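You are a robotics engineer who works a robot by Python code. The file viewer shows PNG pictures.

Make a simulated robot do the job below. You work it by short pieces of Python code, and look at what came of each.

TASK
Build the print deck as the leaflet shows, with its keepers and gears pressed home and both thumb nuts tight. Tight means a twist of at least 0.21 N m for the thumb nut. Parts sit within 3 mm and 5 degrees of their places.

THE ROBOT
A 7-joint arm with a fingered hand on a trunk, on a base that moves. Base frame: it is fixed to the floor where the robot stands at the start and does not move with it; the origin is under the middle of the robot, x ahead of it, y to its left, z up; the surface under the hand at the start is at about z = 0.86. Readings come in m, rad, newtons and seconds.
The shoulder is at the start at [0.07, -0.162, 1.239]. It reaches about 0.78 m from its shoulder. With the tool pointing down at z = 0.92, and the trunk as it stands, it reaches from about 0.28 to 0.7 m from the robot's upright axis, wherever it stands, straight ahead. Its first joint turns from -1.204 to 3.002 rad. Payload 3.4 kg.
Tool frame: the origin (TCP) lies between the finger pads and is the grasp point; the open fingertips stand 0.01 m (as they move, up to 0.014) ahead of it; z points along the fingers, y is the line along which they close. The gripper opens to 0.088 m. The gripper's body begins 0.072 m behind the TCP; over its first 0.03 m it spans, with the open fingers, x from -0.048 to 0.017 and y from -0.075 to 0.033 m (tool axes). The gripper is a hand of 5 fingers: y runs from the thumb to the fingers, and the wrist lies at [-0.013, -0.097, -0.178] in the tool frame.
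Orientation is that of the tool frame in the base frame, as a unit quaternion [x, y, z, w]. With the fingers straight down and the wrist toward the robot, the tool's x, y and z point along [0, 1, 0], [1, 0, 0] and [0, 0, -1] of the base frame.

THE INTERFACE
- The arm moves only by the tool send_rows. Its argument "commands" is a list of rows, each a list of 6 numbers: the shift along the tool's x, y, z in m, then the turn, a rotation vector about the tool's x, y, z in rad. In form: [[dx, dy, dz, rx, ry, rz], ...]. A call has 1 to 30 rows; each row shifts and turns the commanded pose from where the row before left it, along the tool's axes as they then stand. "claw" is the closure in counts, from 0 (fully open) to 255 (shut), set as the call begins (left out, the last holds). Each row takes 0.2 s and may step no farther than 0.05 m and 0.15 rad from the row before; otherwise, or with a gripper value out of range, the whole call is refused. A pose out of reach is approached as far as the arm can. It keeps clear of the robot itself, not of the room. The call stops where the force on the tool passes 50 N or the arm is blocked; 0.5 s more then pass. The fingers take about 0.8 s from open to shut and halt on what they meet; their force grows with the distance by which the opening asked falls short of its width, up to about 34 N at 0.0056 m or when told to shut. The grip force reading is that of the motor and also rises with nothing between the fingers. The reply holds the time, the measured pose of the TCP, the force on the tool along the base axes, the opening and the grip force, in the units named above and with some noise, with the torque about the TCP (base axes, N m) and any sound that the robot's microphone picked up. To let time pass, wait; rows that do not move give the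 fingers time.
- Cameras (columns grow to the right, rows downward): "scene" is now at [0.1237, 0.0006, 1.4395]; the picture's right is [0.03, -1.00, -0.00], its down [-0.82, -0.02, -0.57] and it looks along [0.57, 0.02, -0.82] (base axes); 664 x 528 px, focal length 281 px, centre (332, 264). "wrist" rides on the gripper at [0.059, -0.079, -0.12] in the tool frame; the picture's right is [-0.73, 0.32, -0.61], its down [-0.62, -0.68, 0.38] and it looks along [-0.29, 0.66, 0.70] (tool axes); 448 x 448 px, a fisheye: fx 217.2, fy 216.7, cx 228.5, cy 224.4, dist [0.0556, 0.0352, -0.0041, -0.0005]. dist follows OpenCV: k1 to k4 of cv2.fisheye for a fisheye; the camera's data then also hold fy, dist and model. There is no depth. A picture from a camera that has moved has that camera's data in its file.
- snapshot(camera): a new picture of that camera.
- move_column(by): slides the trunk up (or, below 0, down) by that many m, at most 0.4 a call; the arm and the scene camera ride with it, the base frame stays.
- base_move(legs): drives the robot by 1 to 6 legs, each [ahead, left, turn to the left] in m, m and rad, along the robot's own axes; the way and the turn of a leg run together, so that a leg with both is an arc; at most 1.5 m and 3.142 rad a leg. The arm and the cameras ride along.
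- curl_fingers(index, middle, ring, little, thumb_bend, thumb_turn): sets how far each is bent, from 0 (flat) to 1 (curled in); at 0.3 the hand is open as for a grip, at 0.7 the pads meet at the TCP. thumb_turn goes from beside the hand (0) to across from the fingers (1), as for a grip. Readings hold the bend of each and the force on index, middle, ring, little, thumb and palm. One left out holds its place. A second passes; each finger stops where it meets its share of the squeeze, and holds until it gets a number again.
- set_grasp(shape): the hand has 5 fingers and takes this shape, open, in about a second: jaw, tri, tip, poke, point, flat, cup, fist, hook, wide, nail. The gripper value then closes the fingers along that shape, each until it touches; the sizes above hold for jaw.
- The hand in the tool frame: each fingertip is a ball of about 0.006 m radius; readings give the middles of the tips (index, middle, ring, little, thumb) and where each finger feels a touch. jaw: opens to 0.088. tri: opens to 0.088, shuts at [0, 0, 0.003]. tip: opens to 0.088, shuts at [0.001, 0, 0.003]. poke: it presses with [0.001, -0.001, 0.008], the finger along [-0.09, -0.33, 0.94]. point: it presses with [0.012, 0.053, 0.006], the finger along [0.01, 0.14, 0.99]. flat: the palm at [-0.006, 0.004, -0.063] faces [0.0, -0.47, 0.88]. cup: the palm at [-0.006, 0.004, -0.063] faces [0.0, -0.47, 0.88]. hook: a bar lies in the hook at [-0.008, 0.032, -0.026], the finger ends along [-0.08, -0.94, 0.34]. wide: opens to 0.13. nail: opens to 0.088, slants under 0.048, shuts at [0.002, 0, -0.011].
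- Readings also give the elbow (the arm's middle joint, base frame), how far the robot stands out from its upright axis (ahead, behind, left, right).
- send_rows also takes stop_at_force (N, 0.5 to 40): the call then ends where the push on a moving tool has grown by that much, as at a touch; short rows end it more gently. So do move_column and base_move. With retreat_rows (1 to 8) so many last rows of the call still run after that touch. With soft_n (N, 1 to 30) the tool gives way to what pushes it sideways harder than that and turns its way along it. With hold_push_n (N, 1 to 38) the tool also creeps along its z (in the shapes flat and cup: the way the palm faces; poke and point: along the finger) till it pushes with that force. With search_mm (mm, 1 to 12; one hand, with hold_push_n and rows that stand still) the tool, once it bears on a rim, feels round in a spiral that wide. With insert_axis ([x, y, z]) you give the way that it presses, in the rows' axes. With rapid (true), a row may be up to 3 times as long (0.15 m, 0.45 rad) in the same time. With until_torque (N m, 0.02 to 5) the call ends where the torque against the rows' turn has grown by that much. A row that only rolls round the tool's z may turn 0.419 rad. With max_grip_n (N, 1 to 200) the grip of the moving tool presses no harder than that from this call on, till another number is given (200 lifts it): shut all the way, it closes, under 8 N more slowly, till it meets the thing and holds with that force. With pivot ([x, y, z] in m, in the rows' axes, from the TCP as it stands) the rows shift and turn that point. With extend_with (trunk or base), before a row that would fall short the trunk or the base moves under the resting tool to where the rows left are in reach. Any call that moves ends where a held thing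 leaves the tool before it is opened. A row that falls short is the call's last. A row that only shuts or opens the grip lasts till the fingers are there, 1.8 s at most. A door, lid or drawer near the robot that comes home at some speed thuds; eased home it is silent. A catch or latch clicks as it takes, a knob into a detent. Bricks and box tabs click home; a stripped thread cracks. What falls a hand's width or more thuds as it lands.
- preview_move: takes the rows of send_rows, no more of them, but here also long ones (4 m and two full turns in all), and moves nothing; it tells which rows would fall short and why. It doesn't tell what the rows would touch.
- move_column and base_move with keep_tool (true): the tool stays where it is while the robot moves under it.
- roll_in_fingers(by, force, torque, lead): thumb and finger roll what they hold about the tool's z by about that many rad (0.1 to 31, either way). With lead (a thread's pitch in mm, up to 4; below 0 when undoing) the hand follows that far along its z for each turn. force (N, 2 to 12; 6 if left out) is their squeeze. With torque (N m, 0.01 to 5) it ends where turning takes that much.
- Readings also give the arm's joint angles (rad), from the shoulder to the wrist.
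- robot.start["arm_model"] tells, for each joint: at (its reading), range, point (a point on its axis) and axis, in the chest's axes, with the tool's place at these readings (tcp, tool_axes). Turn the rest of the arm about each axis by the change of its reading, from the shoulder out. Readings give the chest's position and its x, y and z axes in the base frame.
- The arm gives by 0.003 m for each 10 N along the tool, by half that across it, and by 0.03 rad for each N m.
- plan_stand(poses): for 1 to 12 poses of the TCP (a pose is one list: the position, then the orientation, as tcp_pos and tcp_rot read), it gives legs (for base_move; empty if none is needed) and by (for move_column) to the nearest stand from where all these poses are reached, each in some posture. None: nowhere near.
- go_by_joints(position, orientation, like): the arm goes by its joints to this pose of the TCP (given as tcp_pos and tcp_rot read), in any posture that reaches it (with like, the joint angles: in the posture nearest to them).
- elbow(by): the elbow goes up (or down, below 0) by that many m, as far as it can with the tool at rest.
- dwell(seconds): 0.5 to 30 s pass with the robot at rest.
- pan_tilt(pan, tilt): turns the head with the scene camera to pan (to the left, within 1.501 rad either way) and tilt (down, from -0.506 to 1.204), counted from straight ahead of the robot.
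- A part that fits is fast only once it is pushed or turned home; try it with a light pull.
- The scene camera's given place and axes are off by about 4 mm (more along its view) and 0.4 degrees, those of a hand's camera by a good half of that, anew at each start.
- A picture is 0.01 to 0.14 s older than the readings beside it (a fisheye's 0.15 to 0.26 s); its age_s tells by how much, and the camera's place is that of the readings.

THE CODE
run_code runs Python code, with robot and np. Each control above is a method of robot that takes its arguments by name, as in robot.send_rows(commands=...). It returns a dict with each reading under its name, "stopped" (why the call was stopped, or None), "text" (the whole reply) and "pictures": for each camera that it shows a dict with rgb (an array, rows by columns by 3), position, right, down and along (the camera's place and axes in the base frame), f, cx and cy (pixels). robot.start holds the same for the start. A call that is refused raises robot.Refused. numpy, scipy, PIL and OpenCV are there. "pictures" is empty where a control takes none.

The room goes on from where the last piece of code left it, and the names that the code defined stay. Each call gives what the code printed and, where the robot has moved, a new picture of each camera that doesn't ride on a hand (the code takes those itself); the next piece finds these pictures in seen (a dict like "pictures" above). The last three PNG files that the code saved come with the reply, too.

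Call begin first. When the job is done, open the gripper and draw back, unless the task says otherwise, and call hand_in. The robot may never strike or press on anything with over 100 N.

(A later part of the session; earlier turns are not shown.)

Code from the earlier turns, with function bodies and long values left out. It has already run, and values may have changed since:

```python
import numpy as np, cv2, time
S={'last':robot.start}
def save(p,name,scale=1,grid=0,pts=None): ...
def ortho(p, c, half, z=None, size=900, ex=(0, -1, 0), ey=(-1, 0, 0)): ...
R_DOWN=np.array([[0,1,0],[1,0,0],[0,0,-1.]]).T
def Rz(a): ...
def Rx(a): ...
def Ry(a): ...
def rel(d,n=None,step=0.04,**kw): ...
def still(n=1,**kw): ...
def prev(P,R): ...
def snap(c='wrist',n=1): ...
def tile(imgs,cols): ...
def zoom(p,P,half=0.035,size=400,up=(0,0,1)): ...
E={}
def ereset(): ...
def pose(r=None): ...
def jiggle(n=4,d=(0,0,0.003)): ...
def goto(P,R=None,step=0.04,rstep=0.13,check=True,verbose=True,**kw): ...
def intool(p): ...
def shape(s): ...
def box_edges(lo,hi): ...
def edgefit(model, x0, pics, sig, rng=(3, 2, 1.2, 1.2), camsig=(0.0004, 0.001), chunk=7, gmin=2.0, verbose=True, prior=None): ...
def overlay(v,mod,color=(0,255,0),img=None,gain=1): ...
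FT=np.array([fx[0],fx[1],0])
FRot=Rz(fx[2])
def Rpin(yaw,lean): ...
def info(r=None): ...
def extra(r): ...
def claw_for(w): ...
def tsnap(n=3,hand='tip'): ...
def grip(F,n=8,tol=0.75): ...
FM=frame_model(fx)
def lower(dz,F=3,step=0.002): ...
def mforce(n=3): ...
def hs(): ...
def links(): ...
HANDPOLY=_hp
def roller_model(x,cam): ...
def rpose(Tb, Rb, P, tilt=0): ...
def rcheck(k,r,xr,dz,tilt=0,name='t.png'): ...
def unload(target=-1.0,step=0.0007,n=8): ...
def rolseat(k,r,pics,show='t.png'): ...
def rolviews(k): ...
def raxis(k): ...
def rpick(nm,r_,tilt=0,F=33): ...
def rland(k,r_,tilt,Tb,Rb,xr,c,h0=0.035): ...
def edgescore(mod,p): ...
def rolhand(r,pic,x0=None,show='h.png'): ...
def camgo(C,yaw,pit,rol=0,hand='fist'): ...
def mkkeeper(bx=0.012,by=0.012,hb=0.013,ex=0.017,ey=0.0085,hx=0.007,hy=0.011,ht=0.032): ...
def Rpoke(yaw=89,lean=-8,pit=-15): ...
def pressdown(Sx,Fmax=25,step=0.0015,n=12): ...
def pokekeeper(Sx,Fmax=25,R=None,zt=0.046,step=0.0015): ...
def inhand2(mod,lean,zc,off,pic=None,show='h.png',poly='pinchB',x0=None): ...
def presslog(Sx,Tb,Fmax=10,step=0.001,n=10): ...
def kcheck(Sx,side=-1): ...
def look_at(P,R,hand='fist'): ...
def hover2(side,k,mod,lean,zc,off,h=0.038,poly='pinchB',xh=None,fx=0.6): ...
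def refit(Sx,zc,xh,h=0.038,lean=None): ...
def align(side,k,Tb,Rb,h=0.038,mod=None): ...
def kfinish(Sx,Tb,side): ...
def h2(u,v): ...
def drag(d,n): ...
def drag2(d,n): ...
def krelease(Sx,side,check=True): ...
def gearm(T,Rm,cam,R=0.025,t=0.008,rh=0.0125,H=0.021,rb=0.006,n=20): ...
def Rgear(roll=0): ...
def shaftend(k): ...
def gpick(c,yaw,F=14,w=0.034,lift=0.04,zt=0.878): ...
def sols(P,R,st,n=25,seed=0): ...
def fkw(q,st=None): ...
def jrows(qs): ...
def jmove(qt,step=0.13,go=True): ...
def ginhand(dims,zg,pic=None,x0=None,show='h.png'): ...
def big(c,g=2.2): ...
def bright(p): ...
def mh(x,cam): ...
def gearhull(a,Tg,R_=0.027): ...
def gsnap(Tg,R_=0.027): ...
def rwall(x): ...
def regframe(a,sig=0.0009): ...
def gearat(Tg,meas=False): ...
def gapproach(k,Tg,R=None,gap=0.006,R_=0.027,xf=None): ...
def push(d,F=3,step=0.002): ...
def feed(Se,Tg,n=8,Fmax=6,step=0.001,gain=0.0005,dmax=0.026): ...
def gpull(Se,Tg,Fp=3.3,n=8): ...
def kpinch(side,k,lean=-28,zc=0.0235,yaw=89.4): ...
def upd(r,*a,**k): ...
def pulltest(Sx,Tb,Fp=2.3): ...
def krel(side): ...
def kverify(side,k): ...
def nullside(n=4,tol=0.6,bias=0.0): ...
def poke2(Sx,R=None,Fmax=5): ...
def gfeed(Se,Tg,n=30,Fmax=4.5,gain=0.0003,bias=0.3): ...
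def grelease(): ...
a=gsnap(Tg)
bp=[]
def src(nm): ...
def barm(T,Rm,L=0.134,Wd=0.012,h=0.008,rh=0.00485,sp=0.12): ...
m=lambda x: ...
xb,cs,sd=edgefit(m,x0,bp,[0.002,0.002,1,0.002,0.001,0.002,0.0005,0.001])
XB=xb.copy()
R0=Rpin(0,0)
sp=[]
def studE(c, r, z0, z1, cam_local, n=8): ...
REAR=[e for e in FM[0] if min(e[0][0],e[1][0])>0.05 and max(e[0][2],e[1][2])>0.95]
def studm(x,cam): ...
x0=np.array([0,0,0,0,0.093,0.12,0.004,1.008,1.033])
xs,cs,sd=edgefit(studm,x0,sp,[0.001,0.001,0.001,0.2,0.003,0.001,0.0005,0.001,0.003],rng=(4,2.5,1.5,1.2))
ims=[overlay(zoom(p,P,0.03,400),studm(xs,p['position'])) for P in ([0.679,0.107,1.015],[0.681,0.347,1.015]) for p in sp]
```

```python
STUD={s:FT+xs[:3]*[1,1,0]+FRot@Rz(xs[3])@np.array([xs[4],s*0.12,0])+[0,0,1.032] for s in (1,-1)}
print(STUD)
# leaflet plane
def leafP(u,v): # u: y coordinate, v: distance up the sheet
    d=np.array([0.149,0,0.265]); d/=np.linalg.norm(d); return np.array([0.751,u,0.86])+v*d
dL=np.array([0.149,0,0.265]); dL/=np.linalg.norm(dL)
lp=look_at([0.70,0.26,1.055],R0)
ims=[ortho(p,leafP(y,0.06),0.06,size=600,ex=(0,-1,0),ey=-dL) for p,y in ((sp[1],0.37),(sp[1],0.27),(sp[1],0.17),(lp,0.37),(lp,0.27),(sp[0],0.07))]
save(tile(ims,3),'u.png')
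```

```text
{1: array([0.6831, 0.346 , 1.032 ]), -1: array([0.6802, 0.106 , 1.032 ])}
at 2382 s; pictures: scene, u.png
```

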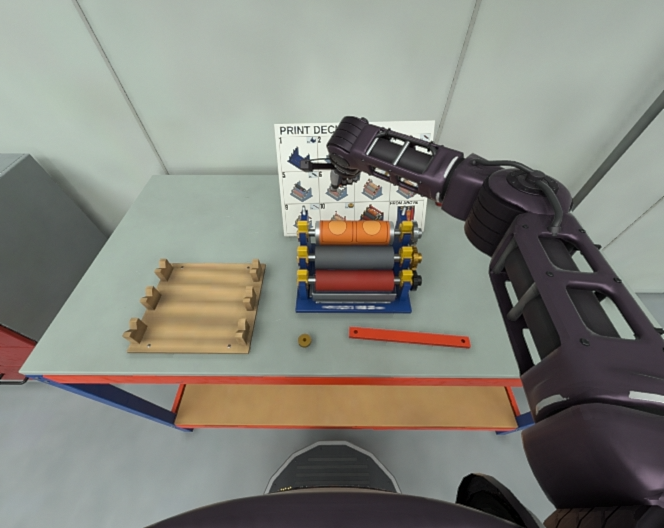

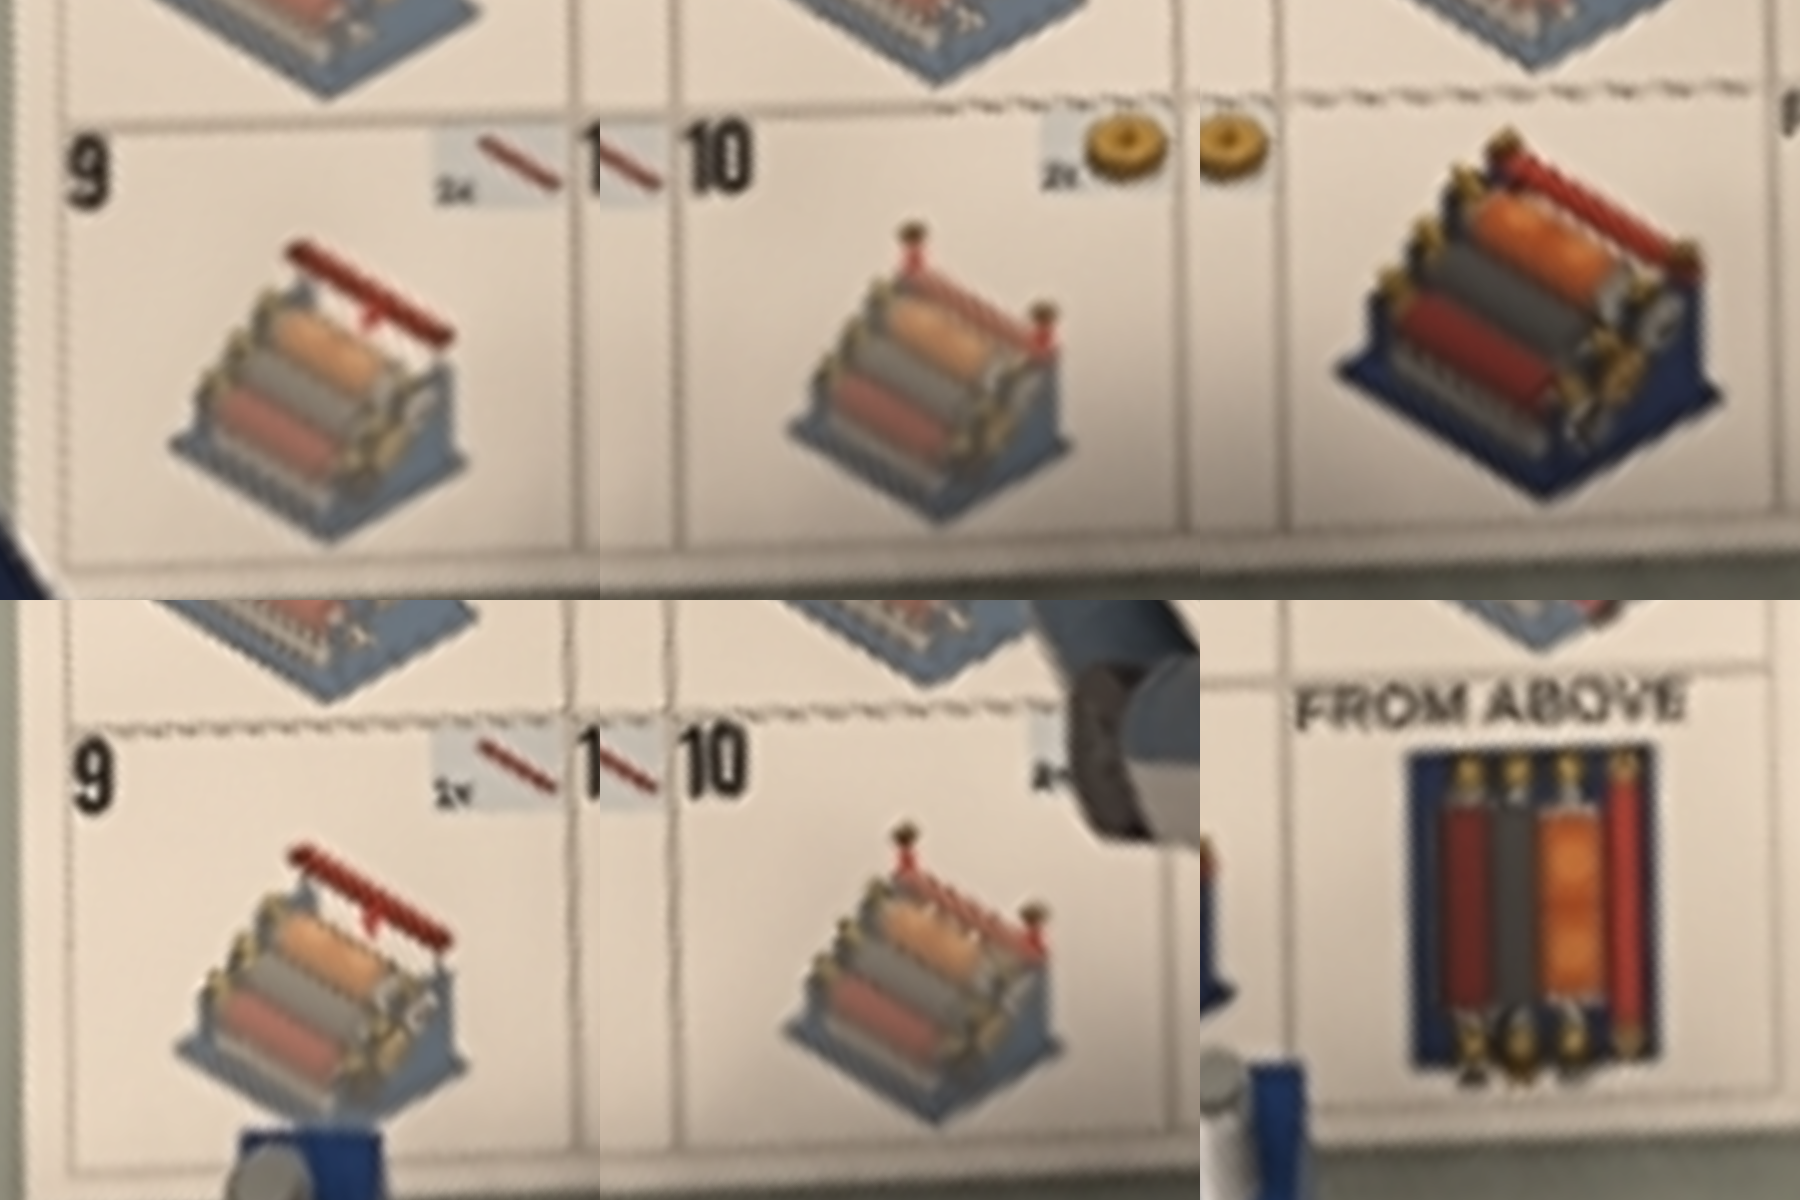

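```python
goto([0.66,0.2,1.11],R0,verbose=False)
Rg=Rpin(XB[2],0)
goto([0.43,0.106,1.10],Rg,verbose=False)
shape('tri'); still(6,claw=claw_for(0.038),max_grip_n=12)
goto([XB[0],XB[1],0.93],Rg,verbose=False); ereset(); jiggle(3)
a=tsnap(); a['hand']=HANDPOLY['triG']
m=lambda x:barm(np.array([x[0],x[1],0.86]),Rz(x[2]),0.135,0.012,0.008,0.0049,0.12)
x2,_,sd=edgefit(m,XB[:3],[a],[0.001,0.001,0.3],camsig=None); print(x2.round(5),sd)
print(info(),extra(S['last']), S['last'].keys())
save(a,'t.png',scale=2)
```

```text
Traceback (most recent call last):
  File "code247", line 3, in <module>
    goto([0.43,0.106,1.10],Rg,verbose=False)
    ~~~~^^^^^^^^^^^^^^^^^^^^^^^^^^^^^^^^^^^^
RuntimeError: NOT IN REACH: would fall short: row 7 (row 7: joint 4 at its end (1 is at the shoulder); short by 0.011 m and 0.0 rad; the last pose is in reach with the trunk moved by -0.1 m; with extend_with the robot looks for a place from which the rows are in reach)
at 2384 s; pictures: scene
```

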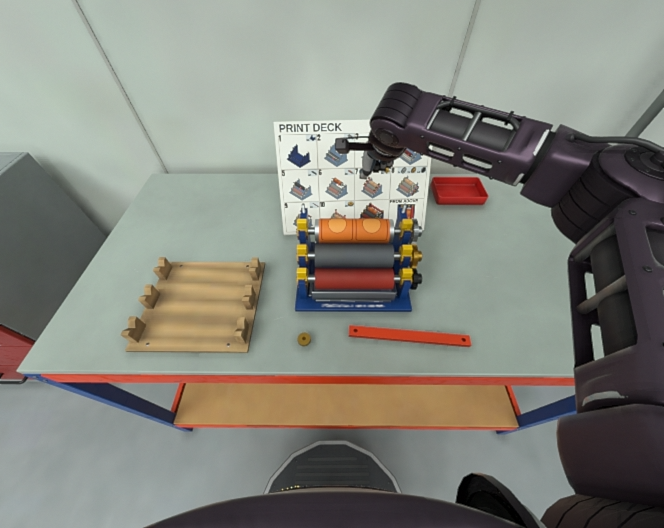

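```python
goto([0.48,0.106,1.07],Rg,verbose=False)
goto([0.44,0.106,1.0],Rg,verbose=False)
shape('tri'); still(6,claw=claw_for(0.038),max_grip_n=12)
goto([XB[0],XB[1],0.93],Rg,verbose=False); ereset(); jiggle(3)
a=tsnap(); a['hand']=HANDPOLY['triG']
m=lambda x:barm(np.array([x[0],x[1],0.86]),Rz(x[2]),0.135,0.012,0.008,0.0049,0.12)
x2,_,sd=edgefit(m,XB[:3],[a],[0.001,0.001,0.3],camsig=None); print(x2.round(5),sd)
print(info(),extra(S['last']), S['last'].keys())
save(a,'t.png',scale=2)
```

```text
edgefit n 32 rms 0.68
[ 0.428   0.1075 -5.6953] [0.0001 0.0001 0.0714]
est [0.4281 0.1059 0.9308] meas-est [0.7 0.2 0.8] F [-0.4 -0.8 -0.3] T [0.03 0.01 0.  ] w 0.0387 ff 0.0 stop None
   tips [[0.0072, 0.0256, 0.0039], [-0.0073, 0.0258, 0.003], [-0.0006, -0.0264, 0.0019]]
   ff [0.0, 0.0, 0.0, 0.1, 0.0, 0.1] touch None  dict_keys(['stopped', 'text', 'clock', 'tcp_pos', 'tcp_rot', 'contact_force', 'torque', 'gripper_width', 'finger_force', 'shape', 'bend', 'finger forces', 'fingertips', 'joint angles', 'elbow', "joints allow a turn about the tool's z of", 'trunk travel left (down, up)', 'robot x, y, heading', 'stands out', 'chest position', 'chest axes', 'head pan, tilt', 'pictures'])
at 2393 s; pictures: scene, t.png
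```

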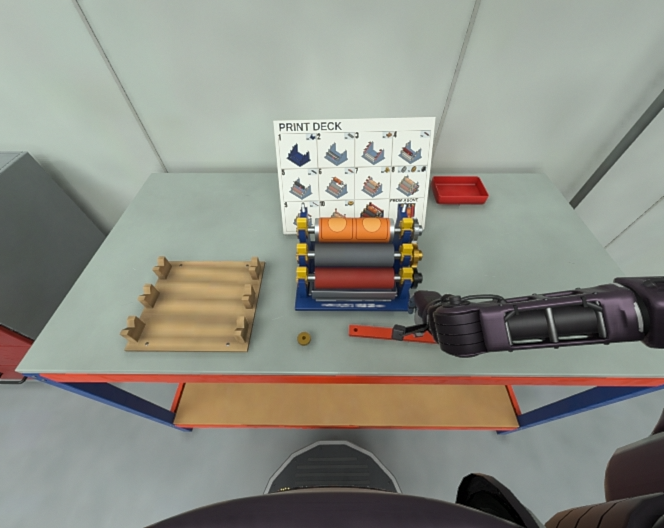

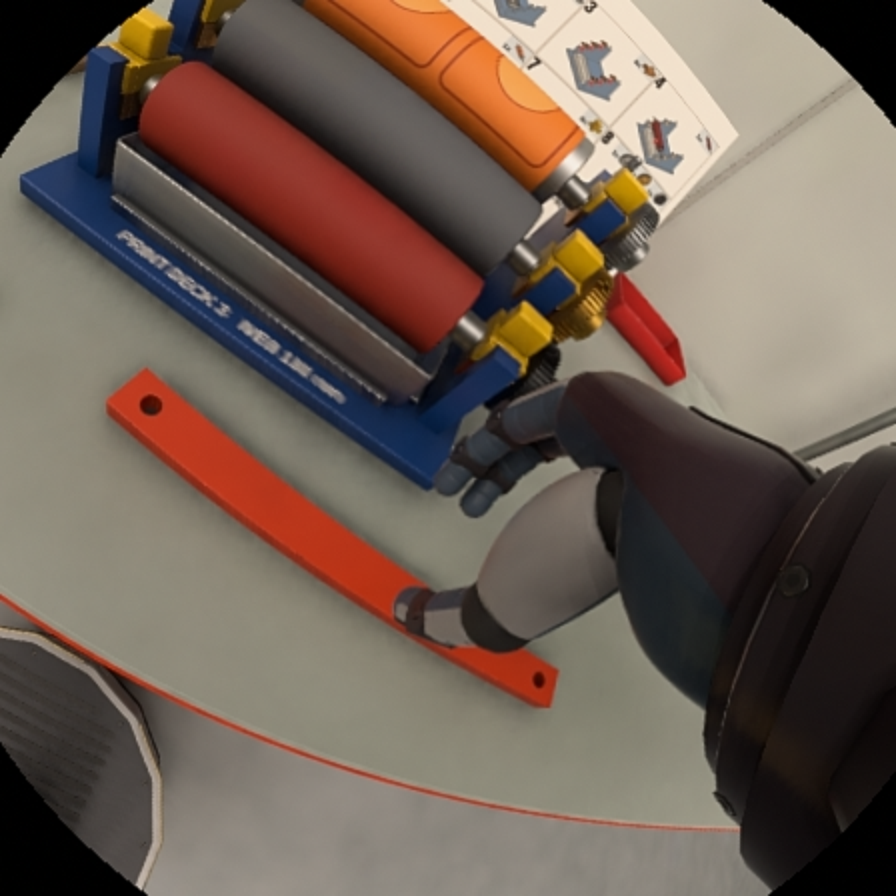

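```python
still(4,claw=claw_for(0.024)); t=np.mean([np.array(still(1)['fingertips']) for i in range(3)],0); print(t.round(4))
for ln in (-3,0,3):
    print(ln,((Rpin(XB[2],ln)@t[[0,1,4]].T).T*1000).round(1).tolist())
still(4,claw=claw_for(0.034)); t=np.array(S['last']['fingertips']); print(t.round(4))
```

```text
[[ 0.0068  0.0183  0.0033]
 [-0.0073  0.018   0.0032]
 [-0.0218 -0.0063 -0.0464]
 [-0.0304 -0.0073 -0.0513]
 [-0.0002 -0.0195  0.0019]]
-3 [[18.9, 4.8, -3.7], [17.2, -9.2, -2.8], [-19.4, 1.6, -1.9]]
0 [[18.9, 5.0, -3.3], [17.2, -9.0, -3.2], [-19.4, 1.7, -1.9]]
3 [[18.9, 5.2, -2.9], [17.2, -8.8, -3.6], [-19.4, 1.8, -1.9]]
[[ 0.0066  0.0219  0.0041]
 [-0.0076  0.0232  0.0032]
 [-0.0218 -0.0063 -0.0464]
 [-0.0304 -0.0073 -0.0513]
 [-0.0001 -0.0229  0.002 ]]
at 2397 s; pictures: scene
```

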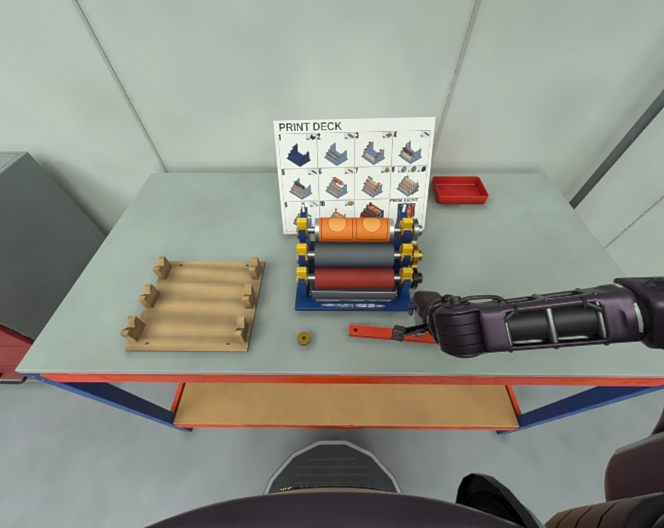

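```python
TB=-2.5
Rg=Rz(XB[2])@Ry(TB)@R_DOWN
print(((Rg@t[[0,1,4]].T).T*1000).round(1).tolist())
c=(XB[:2]+x2[:2])/2
P=np.array([c[0],c[1],0.870])+Rg@[0,0.0005,0]
goto(P+[0,0,0.02],Rg,verbose=False); jiggle(3); goto(P+[0,0,0.02],Rg,verbose=False)
E['F0']=np.zeros(3)
r=lower(0.024,2.0,step=0.002); print(info(r)[:120],extra(r)[:400]); z=pose()[0][2]
assert z<0.873
f=mforce(3); print(f)
r=grip(12); print(info(r),extra(r)); print(mforce(3))
a=tsnap(); save(a,'t.png',scale=2)
```

```text
[[22.6, 4.4, -3.1], [22.5, -9.8, -2.2], [-22.7, 2.1, -3.0]]
est [0.4279 0.1069 0.8717] meas-est [-0.8  0.8  0. ] F [-0.2 -0.7  0.9] T [0.01 0.07 0.01] w 0.0335 ff 0.0 stop stopped  stopped in row 12: the force on the tool changed by as much as was asked; the commanded pose now lies on the row's line, as far along as the tool got
[ 0.0531 -0.5675  2.47  ]
est [0.4279 0.1069 0.8717] meas-est [-1.3  1.   0.2] F [-0.3  0.6  1. ] T [ 0.01 -0.04 -0.01] w 0.017 ff 11.9 stop None
   tips [[0.0074, 0.013, 0.0044], [-0.0068, 0.0139, 0.0031], [0.0003, -0.0177, 0.002]]
   ff [7.4, 5.1, 0.1, 0.0, 12.7, 0.0] touch [[0.0067, 0.0105, 0.0039], [-0.0068, 0.0091, 0.0023], None, None, [-0.0009, -0.0138, 0.0028]] mean force: [-0.12, 0.11, 1.42]
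[-0.2268 -0.1518  0.72  ]
at 2405 s; pictures: scene, t.png
```

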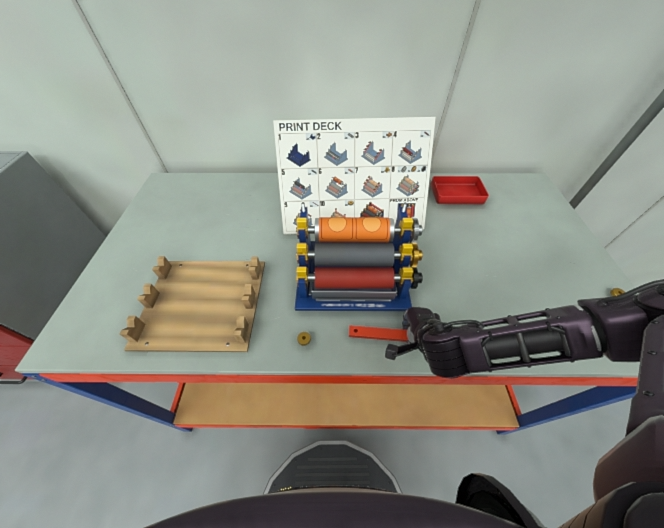

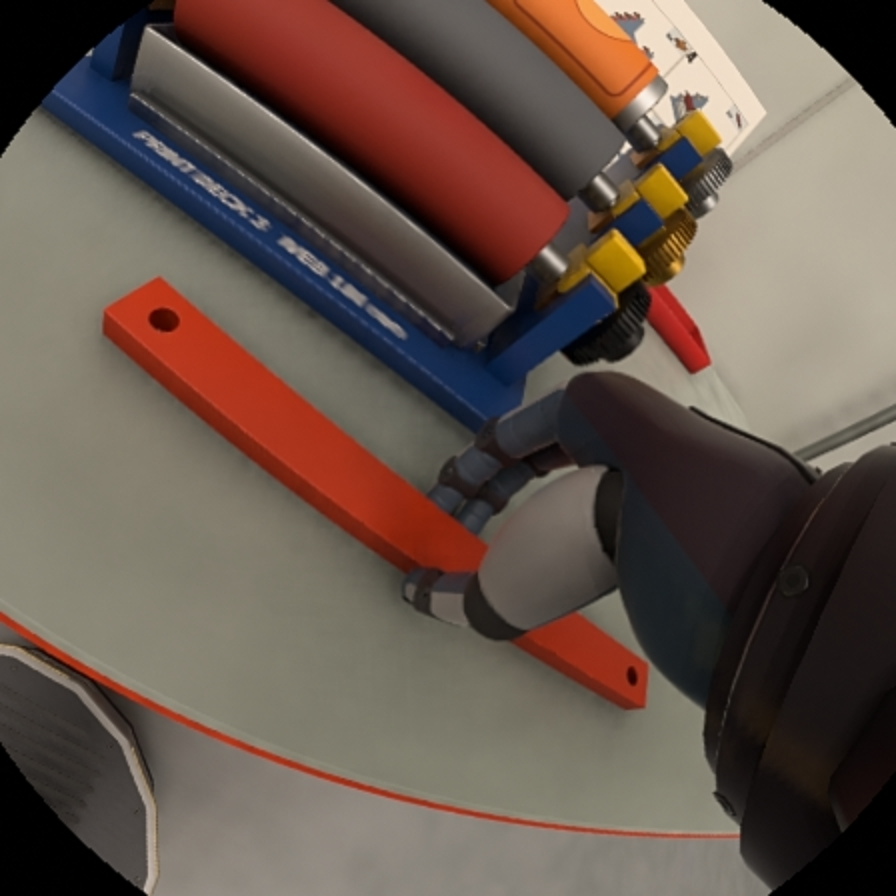

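```python
HANDPOLY['triB']=np.array([[400,585],[410,562],[470,566],[484,545],[440,515],[424,495],[445,455],[560,385],[580,365],[640,370],[896,480],[896,896],[730,896],[695,720],[640,670],[606,600],[520,646],[470,636],[420,622]])/2
print(type(HANDPOLY['triG']),np.shape(HANDPOLY['triG']))
def barhand(pic,x0=None,show='h.png',verbose=True):
    c=intool(pic); c['hand']=HANDPOLY['triB']
    A=(Ry(TB)@R_DOWN).T
    m=lambda x:barm(A@x[:3],A@Rz(x[3])@Rx(x[4])@Ry(x[5]),0.135,0.012,0.008,0.0049,0.12)
    pr=np.array([-0.0015,0,-0.0105,0,0,0]); x0=pr if x0 is None else x0; best=None
    for dy in (0,-1.2,1.2):
        for dr in (0,-1.5,1.5):
          for dq in (0,-8,8):
            x,_,sd=edgefit(m,x0+[0,0,0,dy,dr,dq],[c],[0.002,0.002,0.002,2,2,8],rng=(4,2.5,1.5,1.2),camsig=None,prior=pr,verbose=False); sc=edgescore(m(x),c)
            if best is None or sc>best[0]: best=(sc,x,sd)
    x=best[1]
    if verbose: print('bar in hand',(x[:3]*1000).round(2),x[3:].round(2),'sd',(best[2][:3]*1000).round(2),best[2][3:].round(2),'score',round(best[0]))
    if show:
        _,_,T,Rm=m(x); ims=[overlay(zoom(c,T+Rm@[0,y,0.004],hf,550,up=A@[0,0,1]),m(x),gain=1.3) for y,hf in ((0.115,0.03),(0,0.04),(-0.11,0.025))]; save(tile(ims,3),show)
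    _,_,T,Rm=m(x); return T,Rm,x
Tb,Rb,xh=barhand(a,show='h0.png')
r=rel([0,0,0.008],n=4,meas=False); f=mforce(6); print(f.round(2),info(),extra(S['last']))
a=tsnap(); Tb,Rb,xh=barhand(a,xh)
```

```text
<class 'numpy.ndarray'> (17, 2)
bar in hand [-0.9   0.01 -8.65] [-0.1  -0.73 -1.06] sd [0.32 0.51 0.3 ] [0.2  0.3  0.98] score 1209
[ 0.02 -0.08 -1.2 ] est [0.4277 0.1071 0.8796] meas-est [-0.5  0.8 -0.3] F [ 0.6  0.9 -0.8] T [-0.    0.05  0.01] w 0.0171 ff 12.3 stop None
   tips [[0.0074, 0.013, 0.0044], [-0.0068, 0.0139, 0.0031], [0.0003, -0.0177, 0.002]]
   ff [7.1, 5.1, 0.0, 0.0, 12.2, 0.1] touch [[0.0068, 0.0097, 0.0032], [-0.0075, 0.0105, 0.003], None, None, [-0.0003, -0.0139, 0.0028]] mean force: [0.01, -0.08, -1.2]
bar in hand [-1.55  0.15 -8.95] [ 0.22 -0.79 -1.04] sd [0.3  0.51 0.31] [0.2  0.29 0.95] score 1164
at 2408 s; pictures: scene, h0.png, h.png
```

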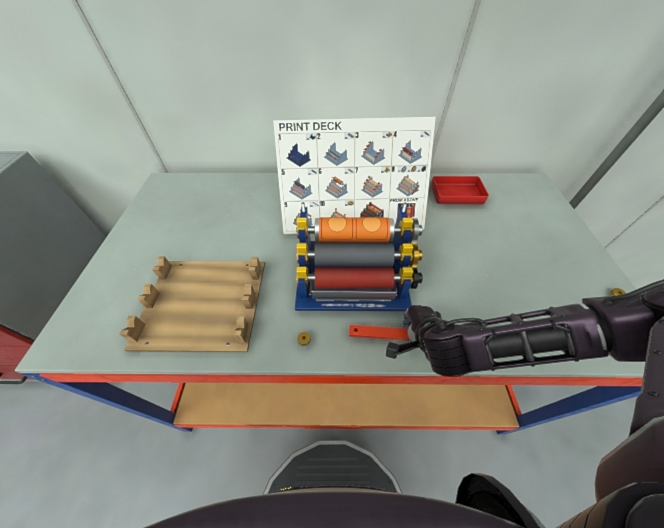

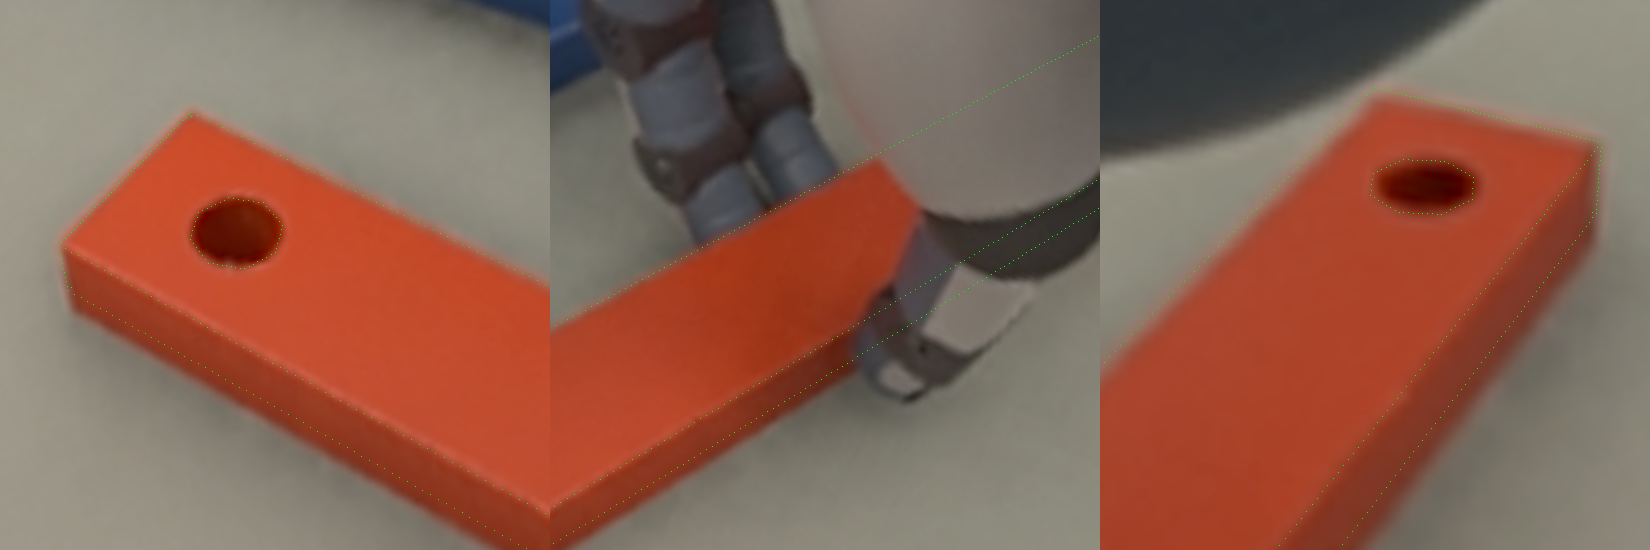

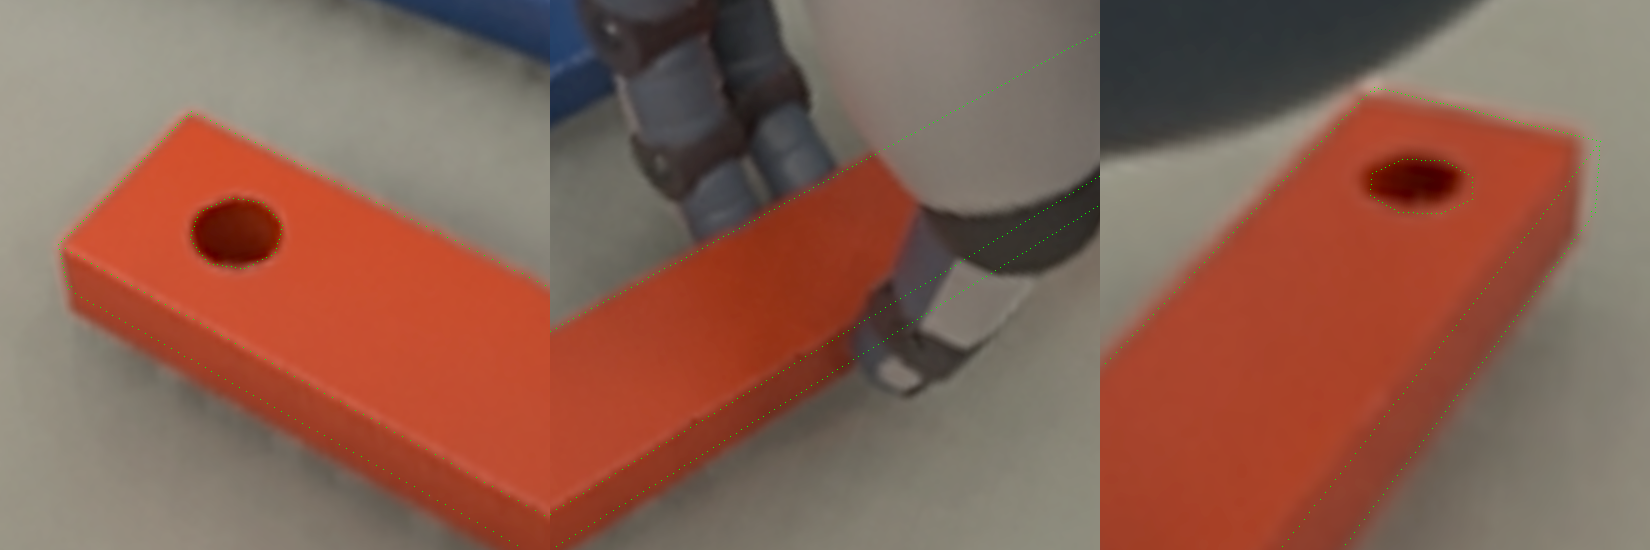

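```python
HB=0.010
def barhand(pic,x0=None,show='h.png',verbose=True):
    c=intool(pic); c['hand']=HANDPOLY['triB']
    A=(Ry(TB)@R_DOWN).T
    m=lambda x:barm(A@x[:3],A@Rz(x[3])@Rx(x[4])@Ry(x[5]),0.135,0.012,HB,0.0049,0.12)
    pr=np.array([-0.0015,0,-0.011,0,0,0]); x0=pr if x0 is None else x0; best=None
    for dy in (0,-0.6,0.6):
        for dr in (0,-1,1):
          for dq in (0,-5,5):
            x,_,sd=edgefit(m,x0+[0,0,0,dy,dr,dq],[c],[0.001,0.002,0.002,2,2,8],rng=(3,2,1.2,1.2),camsig=None,prior=pr,verbose=False,chunk=4); sc=edgescore(m(x),c)
            if best is None or sc>best[0]: best=(sc,x,sd)
    x=best[1]
    if verbose: print('bar in hand',(x[:3]*1000).round(2),x[3:].round(2),'sd',(best[2][:3]*1000).round(2),best[2][3:].round(2),'score',round(best[0]))
    if show:
        _,_,T,Rm=m(x); ims=[overlay(zoom(c,T+Rm@[0,y,0.004],hf,550,up=A@[0,0,1]),m(x),gain=1.3) for y,hf in ((0.115,0.03),(0,0.04),(-0.11,0.025))]; save(tile(ims,3),show)
    _,_,T,Rm=m(x); return T,Rm,x
for HB in (0.009,0.011,0.012,0.010):
    print(HB); Tb,Rb,xh=barhand(a)
```

```text
0.009
bar in hand [-1.31  0.09 -9.95] [ 0.36 -0.76 -1.  ] sd [0.27 0.46 0.27] [0.18 0.26 0.8 ] score 1213
0.011
bar in hand [ -1.09  -0.34 -11.74] [ 0.77 -0.53 -0.57] sd [0.23 0.42 0.26] [0.16 0.24 0.73] score 1283
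0.012
bar in hand [ -0.64   0.05 -12.83] [ 0.63 -0.81 -1.49] sd [0.21 0.41 0.26] [0.15 0.24 0.75] score 1291
0.01
bar in hand [ -1.17  -0.31 -10.78] [ 0.72 -0.53 -0.52] sd [0.27 0.48 0.28] [0.19 0.27 0.79] score 1256
at 2408 s; pictures: h.png
```

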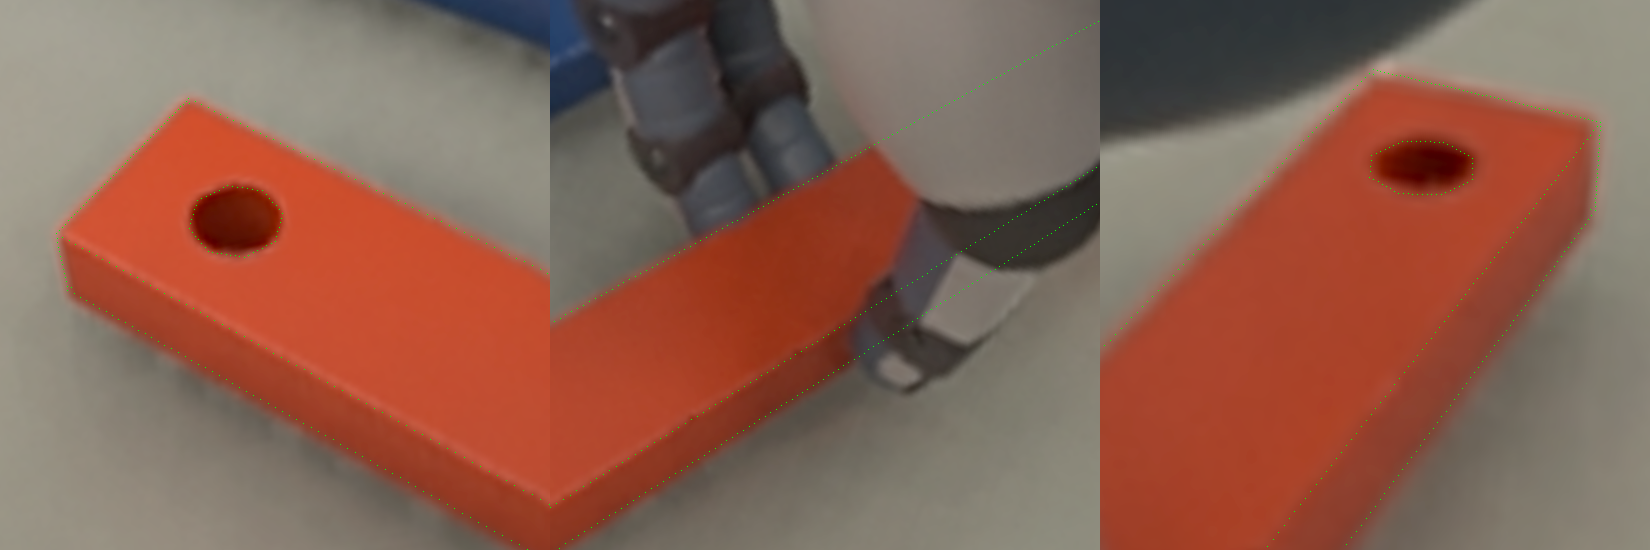

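```python
HB=0.011; Tb,Rb,xh=barhand(a,show=None); E['F0']=np.array([0,0,-1.2])
SC=(STUD[1]+STUD[-1])/2; d=STUD[1]-STUD[-1]; SYAW=np.degrees(np.arctan2(-d[0],d[1])); print(SC,SYAW)
def barpose(zb,Tb,Rb,dx=np.zeros(3),dyaw=0,roll=0):
    Rw=Rz(SYAW+dyaw)@Rx(roll); R=Rw@Rb.T; P=np.array([SC[0],SC[1],zb])+dx-R@Tb; return P,R
P,R=barpose(1.052,Tb,Rb)
goto([0.428,0.107,0.93],Rg,step=0.012,verbose=False); print(info()[:140])
goto([0.44,0.12,1.0],R,step=0.015,rstep=0.02,verbose=False)
a=tsnap(); Tb,Rb,xh=barhand(a,xh,show=None)
goto([0.485,0.16,1.07],R,step=0.015,verbose=False)
goto([0.64,0.22,1.075],R,step=0.015,verbose=False)
goto(P,R,step=0.012,verbose=False); jiggle(3); print(info())
a=tsnap(4); Tb,Rb,xh=barhand(a,xh,show=None); save(a,'t.png',scale=2)
```

```text
bar in hand [ -1.09  -0.34 -11.74] [ 0.77 -0.53 -0.57] sd [0.23 0.42 0.26] [0.16 0.24 0.73] score 1283
[0.6816 0.226  1.032 ] -0.6884242724428513
est [0.4281 0.107  0.9297] meas-est [ 0.5  0.2 -1.3] F [ 0.4  0.3 -0.6] T [ 0.   -0.02  0.  ] w 0.0171 ff 12.4 stop None
   tips [[0.0074, 0
bar in hand [ -1.63  -0.94 -10.72] [ 0.1   0.14 -0.54] sd [0.24 0.43 0.26] [0.16 0.24 0.74] score 1418
est [0.6827 0.2262 1.0637] meas-est [ 0.8  0.9 -0.5] F [ 0.5  0.3 -0.9] T [0.   0.   0.02] w 0.0163 ff 12.5 stop None
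   tips [[0.0066, 0.0131, 0.0026], [-0.0064, 0.0123, 0.0028], [0.0002, -0.0184, 0.0023]]
   ff [6.4, 5.1, 0.0, 0.0, 11.6, 0.0] touch [[0.0074, 0.0088, 0.0034], [-0.0062, 0.0098, 0.0026], None, None, [0.0006, -0.0143, 0.003]]
bar in hand [ -1.22  -0.37 -11.94] [ 0.57 -0.9  -2.71] sd [0.22 0.44 0.27] [0.17 0.25 0.76] score 1443
at 2419 s; pictures: scene, t.png
```

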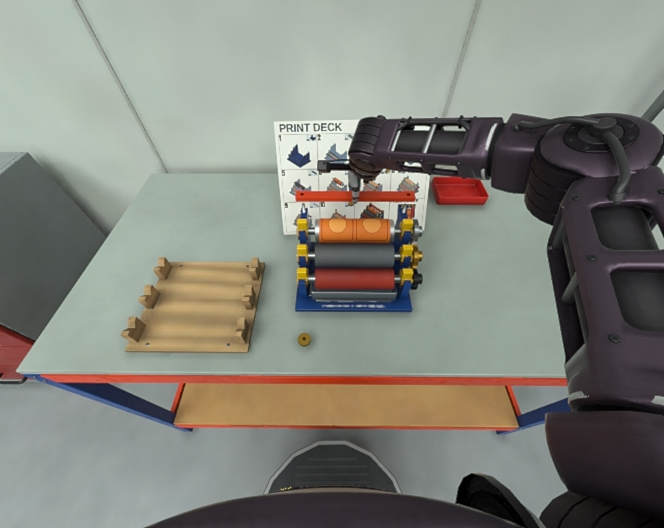

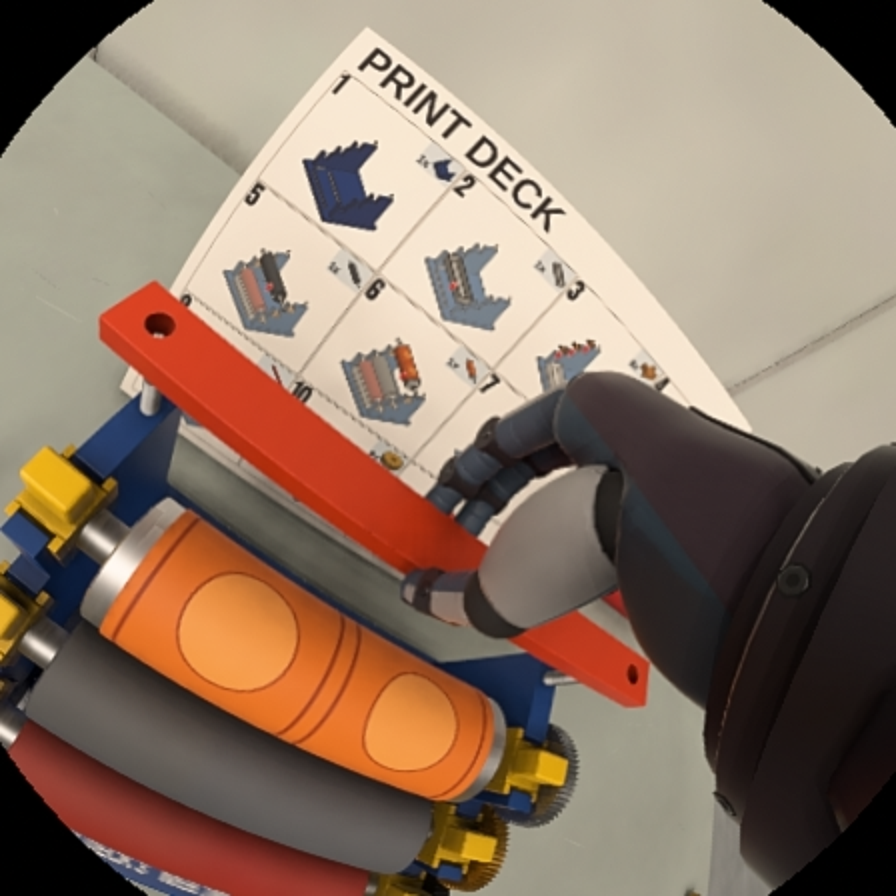

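```python
XS=xs.copy(); SL=np.array([XS[4],0,0])
UP=[e for e in FM[0] if min(e[0][0],e[1][0])>0.0 and max(e[0][2],e[1][2])>0.95]
def jointm(x,cam):
    T=FT+x[:3]; Rm=FRot@Rz(x[3]); cl=Rm.T@(cam-T)
    Ed=list(REAR)
    for s in (1,-1): Ed+=[e for e in studE((XS[4],s*0.12),0.0038,1.0085,1.0315,cl)]
    Rb_=Rz(x[7])@Rx(x[8])@Ry(x[9]); Tb_=SL+x[4:7]
    Eb,ob,_,_=barm(Tb_,Rb_,0.135,0.012,HB,0.0049,0.12)
    Ed+=[(Tb_+Rb_@np.array(p),Tb_+Rb_@np.array(q)) for p,q in Eb]
    occ=list(FM[1])
    for y in np.linspace(-0.135,0.135,10)[:-1]:
        c0=Tb_+Rb_@[0,y+0.015,0]; occ.append(((c0[0]-0.0114,c0[1]-0.0146,c0[2]+0.0008),(c0[0]+0.0114,c0[1]+0.0146,c0[2]+HB-0.0008)))
    occ.append(('c',-0.09,0.09,0.0305,0.046,0.992))
    return Ed,occ,T,Rm
jointm.percam=True
def barworld(a,Tb,Rb):
    p,R=a['tcp']; Fr=FRot@Rz(XS[3]); Tw=Fr.T@(p+R@Tb-FT-XS[:3])-SL; Rw=Fr.T@R@Rb
    from scipy.spatial.transform import Rotation as Ro
    e=Ro.from_matrix(Rw).as_euler('ZXY',degrees=True); return np.r_[XS[:4],Tw,e]
def holes(x):
    Rb_=Rz(x[7])@Rx(x[8])@Ry(x[9]); return [((x[4:7]+Rb_@[0,s*0.12,0]-[0,s*0.12,1.032])*1000).round(2) for s in (1,-1)]
a['hand']=HANDPOLY['triB']
x0=barworld(a,Tb,Rb); print(x0.round(4),holes(x0))
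xj,_,sd=edgefit(jointm,x0,[a],[0.0008]*3+[0.15]+[0.0007]*3+[0.5,0.5,2],rng=(2.5,1.5,1.2,1.2),camsig=None,chunk=4); print(xj.round(4),sd.round(4),holes(xj))
ims=[overlay(zoom(a,STUD[s]+[0,0,0.002],0.04,700),jointm(xj,a['position']),gain=1.3) for s in (1,-1)]
sc=snap('scene')
ims+=[overlay(zoom(sc,STUD[s]+[0,0,0.002],0.05,700),jointm(xj,sc['position']),gain=1.3) for s in (1,-1)]
save(tile(ims,2),'t.png')
```

```text
[ 0.0004 -0.      0.0004 -0.077  -0.0002 -0.      1.0513 -0.3538 -0.4698 -2.1859] [array([ 0.51, -0.05, 18.36]), array([-0.97, -0.04, 20.33])]
edgefit n 99 rms 0.62
[ 0.0011 -0.0002  0.0001 -0.0969 -0.0009  0.0002  1.0516 -0.3616 -0.5147 -2.3589] [0.0001 0.0001 0.0002 0.0562 0.0002 0.0003 0.0003 0.1378 0.1945 0.6995] [array([-0.1 ,  0.21, 18.5 ]), array([-1.61,  0.23, 20.66])]
at 2419 s; pictures: t.png
```

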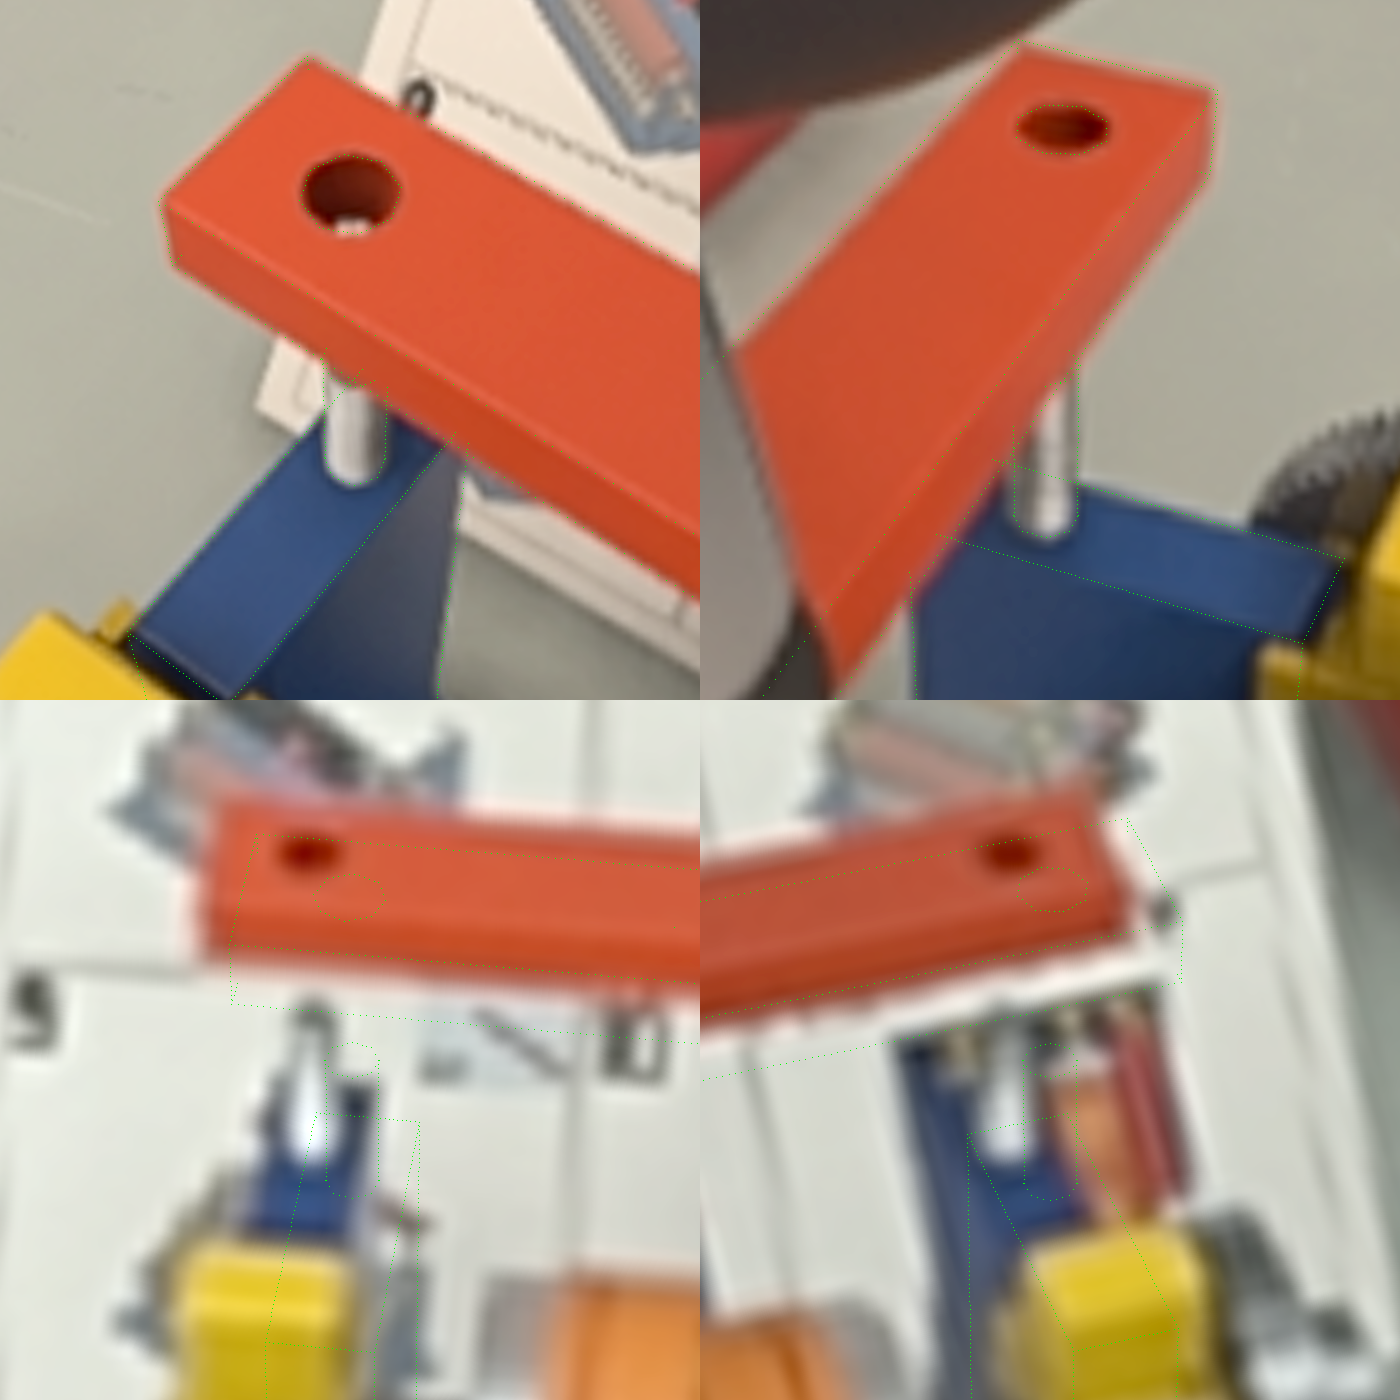

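```python
def barcorr(xj,dz=0,gp=1.0):
    # move so that the bar's measured pose (frame coords) becomes aligned; dz extra
    p,R=pose(); Fr=FRot@Rz(xj[3]); Rb_=Rz(xj[7])@Rx(xj[8])@Ry(xj[9]*gp)
    C=FT+xj[:3]+Fr@(SL+xj[4:7]); Cn=C+Fr@np.array([-xj[4],-xj[5],dz]); dR=Fr@Rb_.T@Fr.T
    return Cn+dR@(p-C),dR@R
def barmeas(x0,show='t.png',n=4):
    a=tsnap(n); a['hand']=HANDPOLY['triB']
    xj,_,sd=edgefit(jointm,x0,[a],[0.0008]*3+[0.15]+[0.0007]*3+[0.5,0.5,2],rng=(2.5,1.5,1.2,1.2),camsig=None,chunk=4,verbose=False); print((xj[:3]*1000).round(2),xj[3].round(2),xj[7:].round(2),holes(xj))
    if show: save(tile([overlay(zoom(a,STUD[s]+[0,0,-0.004],0.035,700),jointm(xj,a['position']),gain=1.3) for s in (1,-1)],2),show)
    return xj,a
P,R=barcorr(xj,-0.008,0.7); goto(P,R,step=0.004,rstep=0.01,verbose=False); jiggle(2)
x0=np.r_[xj[:4],0,0,xj[6]-0.008,0,0,xj[9]*0.3]
xj,a=barmeas(x0); print(info()[:140])
```

```text
[ 1.28 -0.02 -0.34] -0.12 [ 0.06  0.14 -0.85] [array([-0.02,  0.2 , 12.23]), array([ 0.24,  0.2 , 11.63])]
est [0.6842 0.2261 1.0556] meas-est [1.2 0.6 1. ] F [-0.5 -1.3 -1.2] T [0.01 0.03 0.02] w 0.0163 ff 11.8 stop None
   tips [[0.0066, 0.0131,
at 2421 s; pictures: scene, t.png
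```

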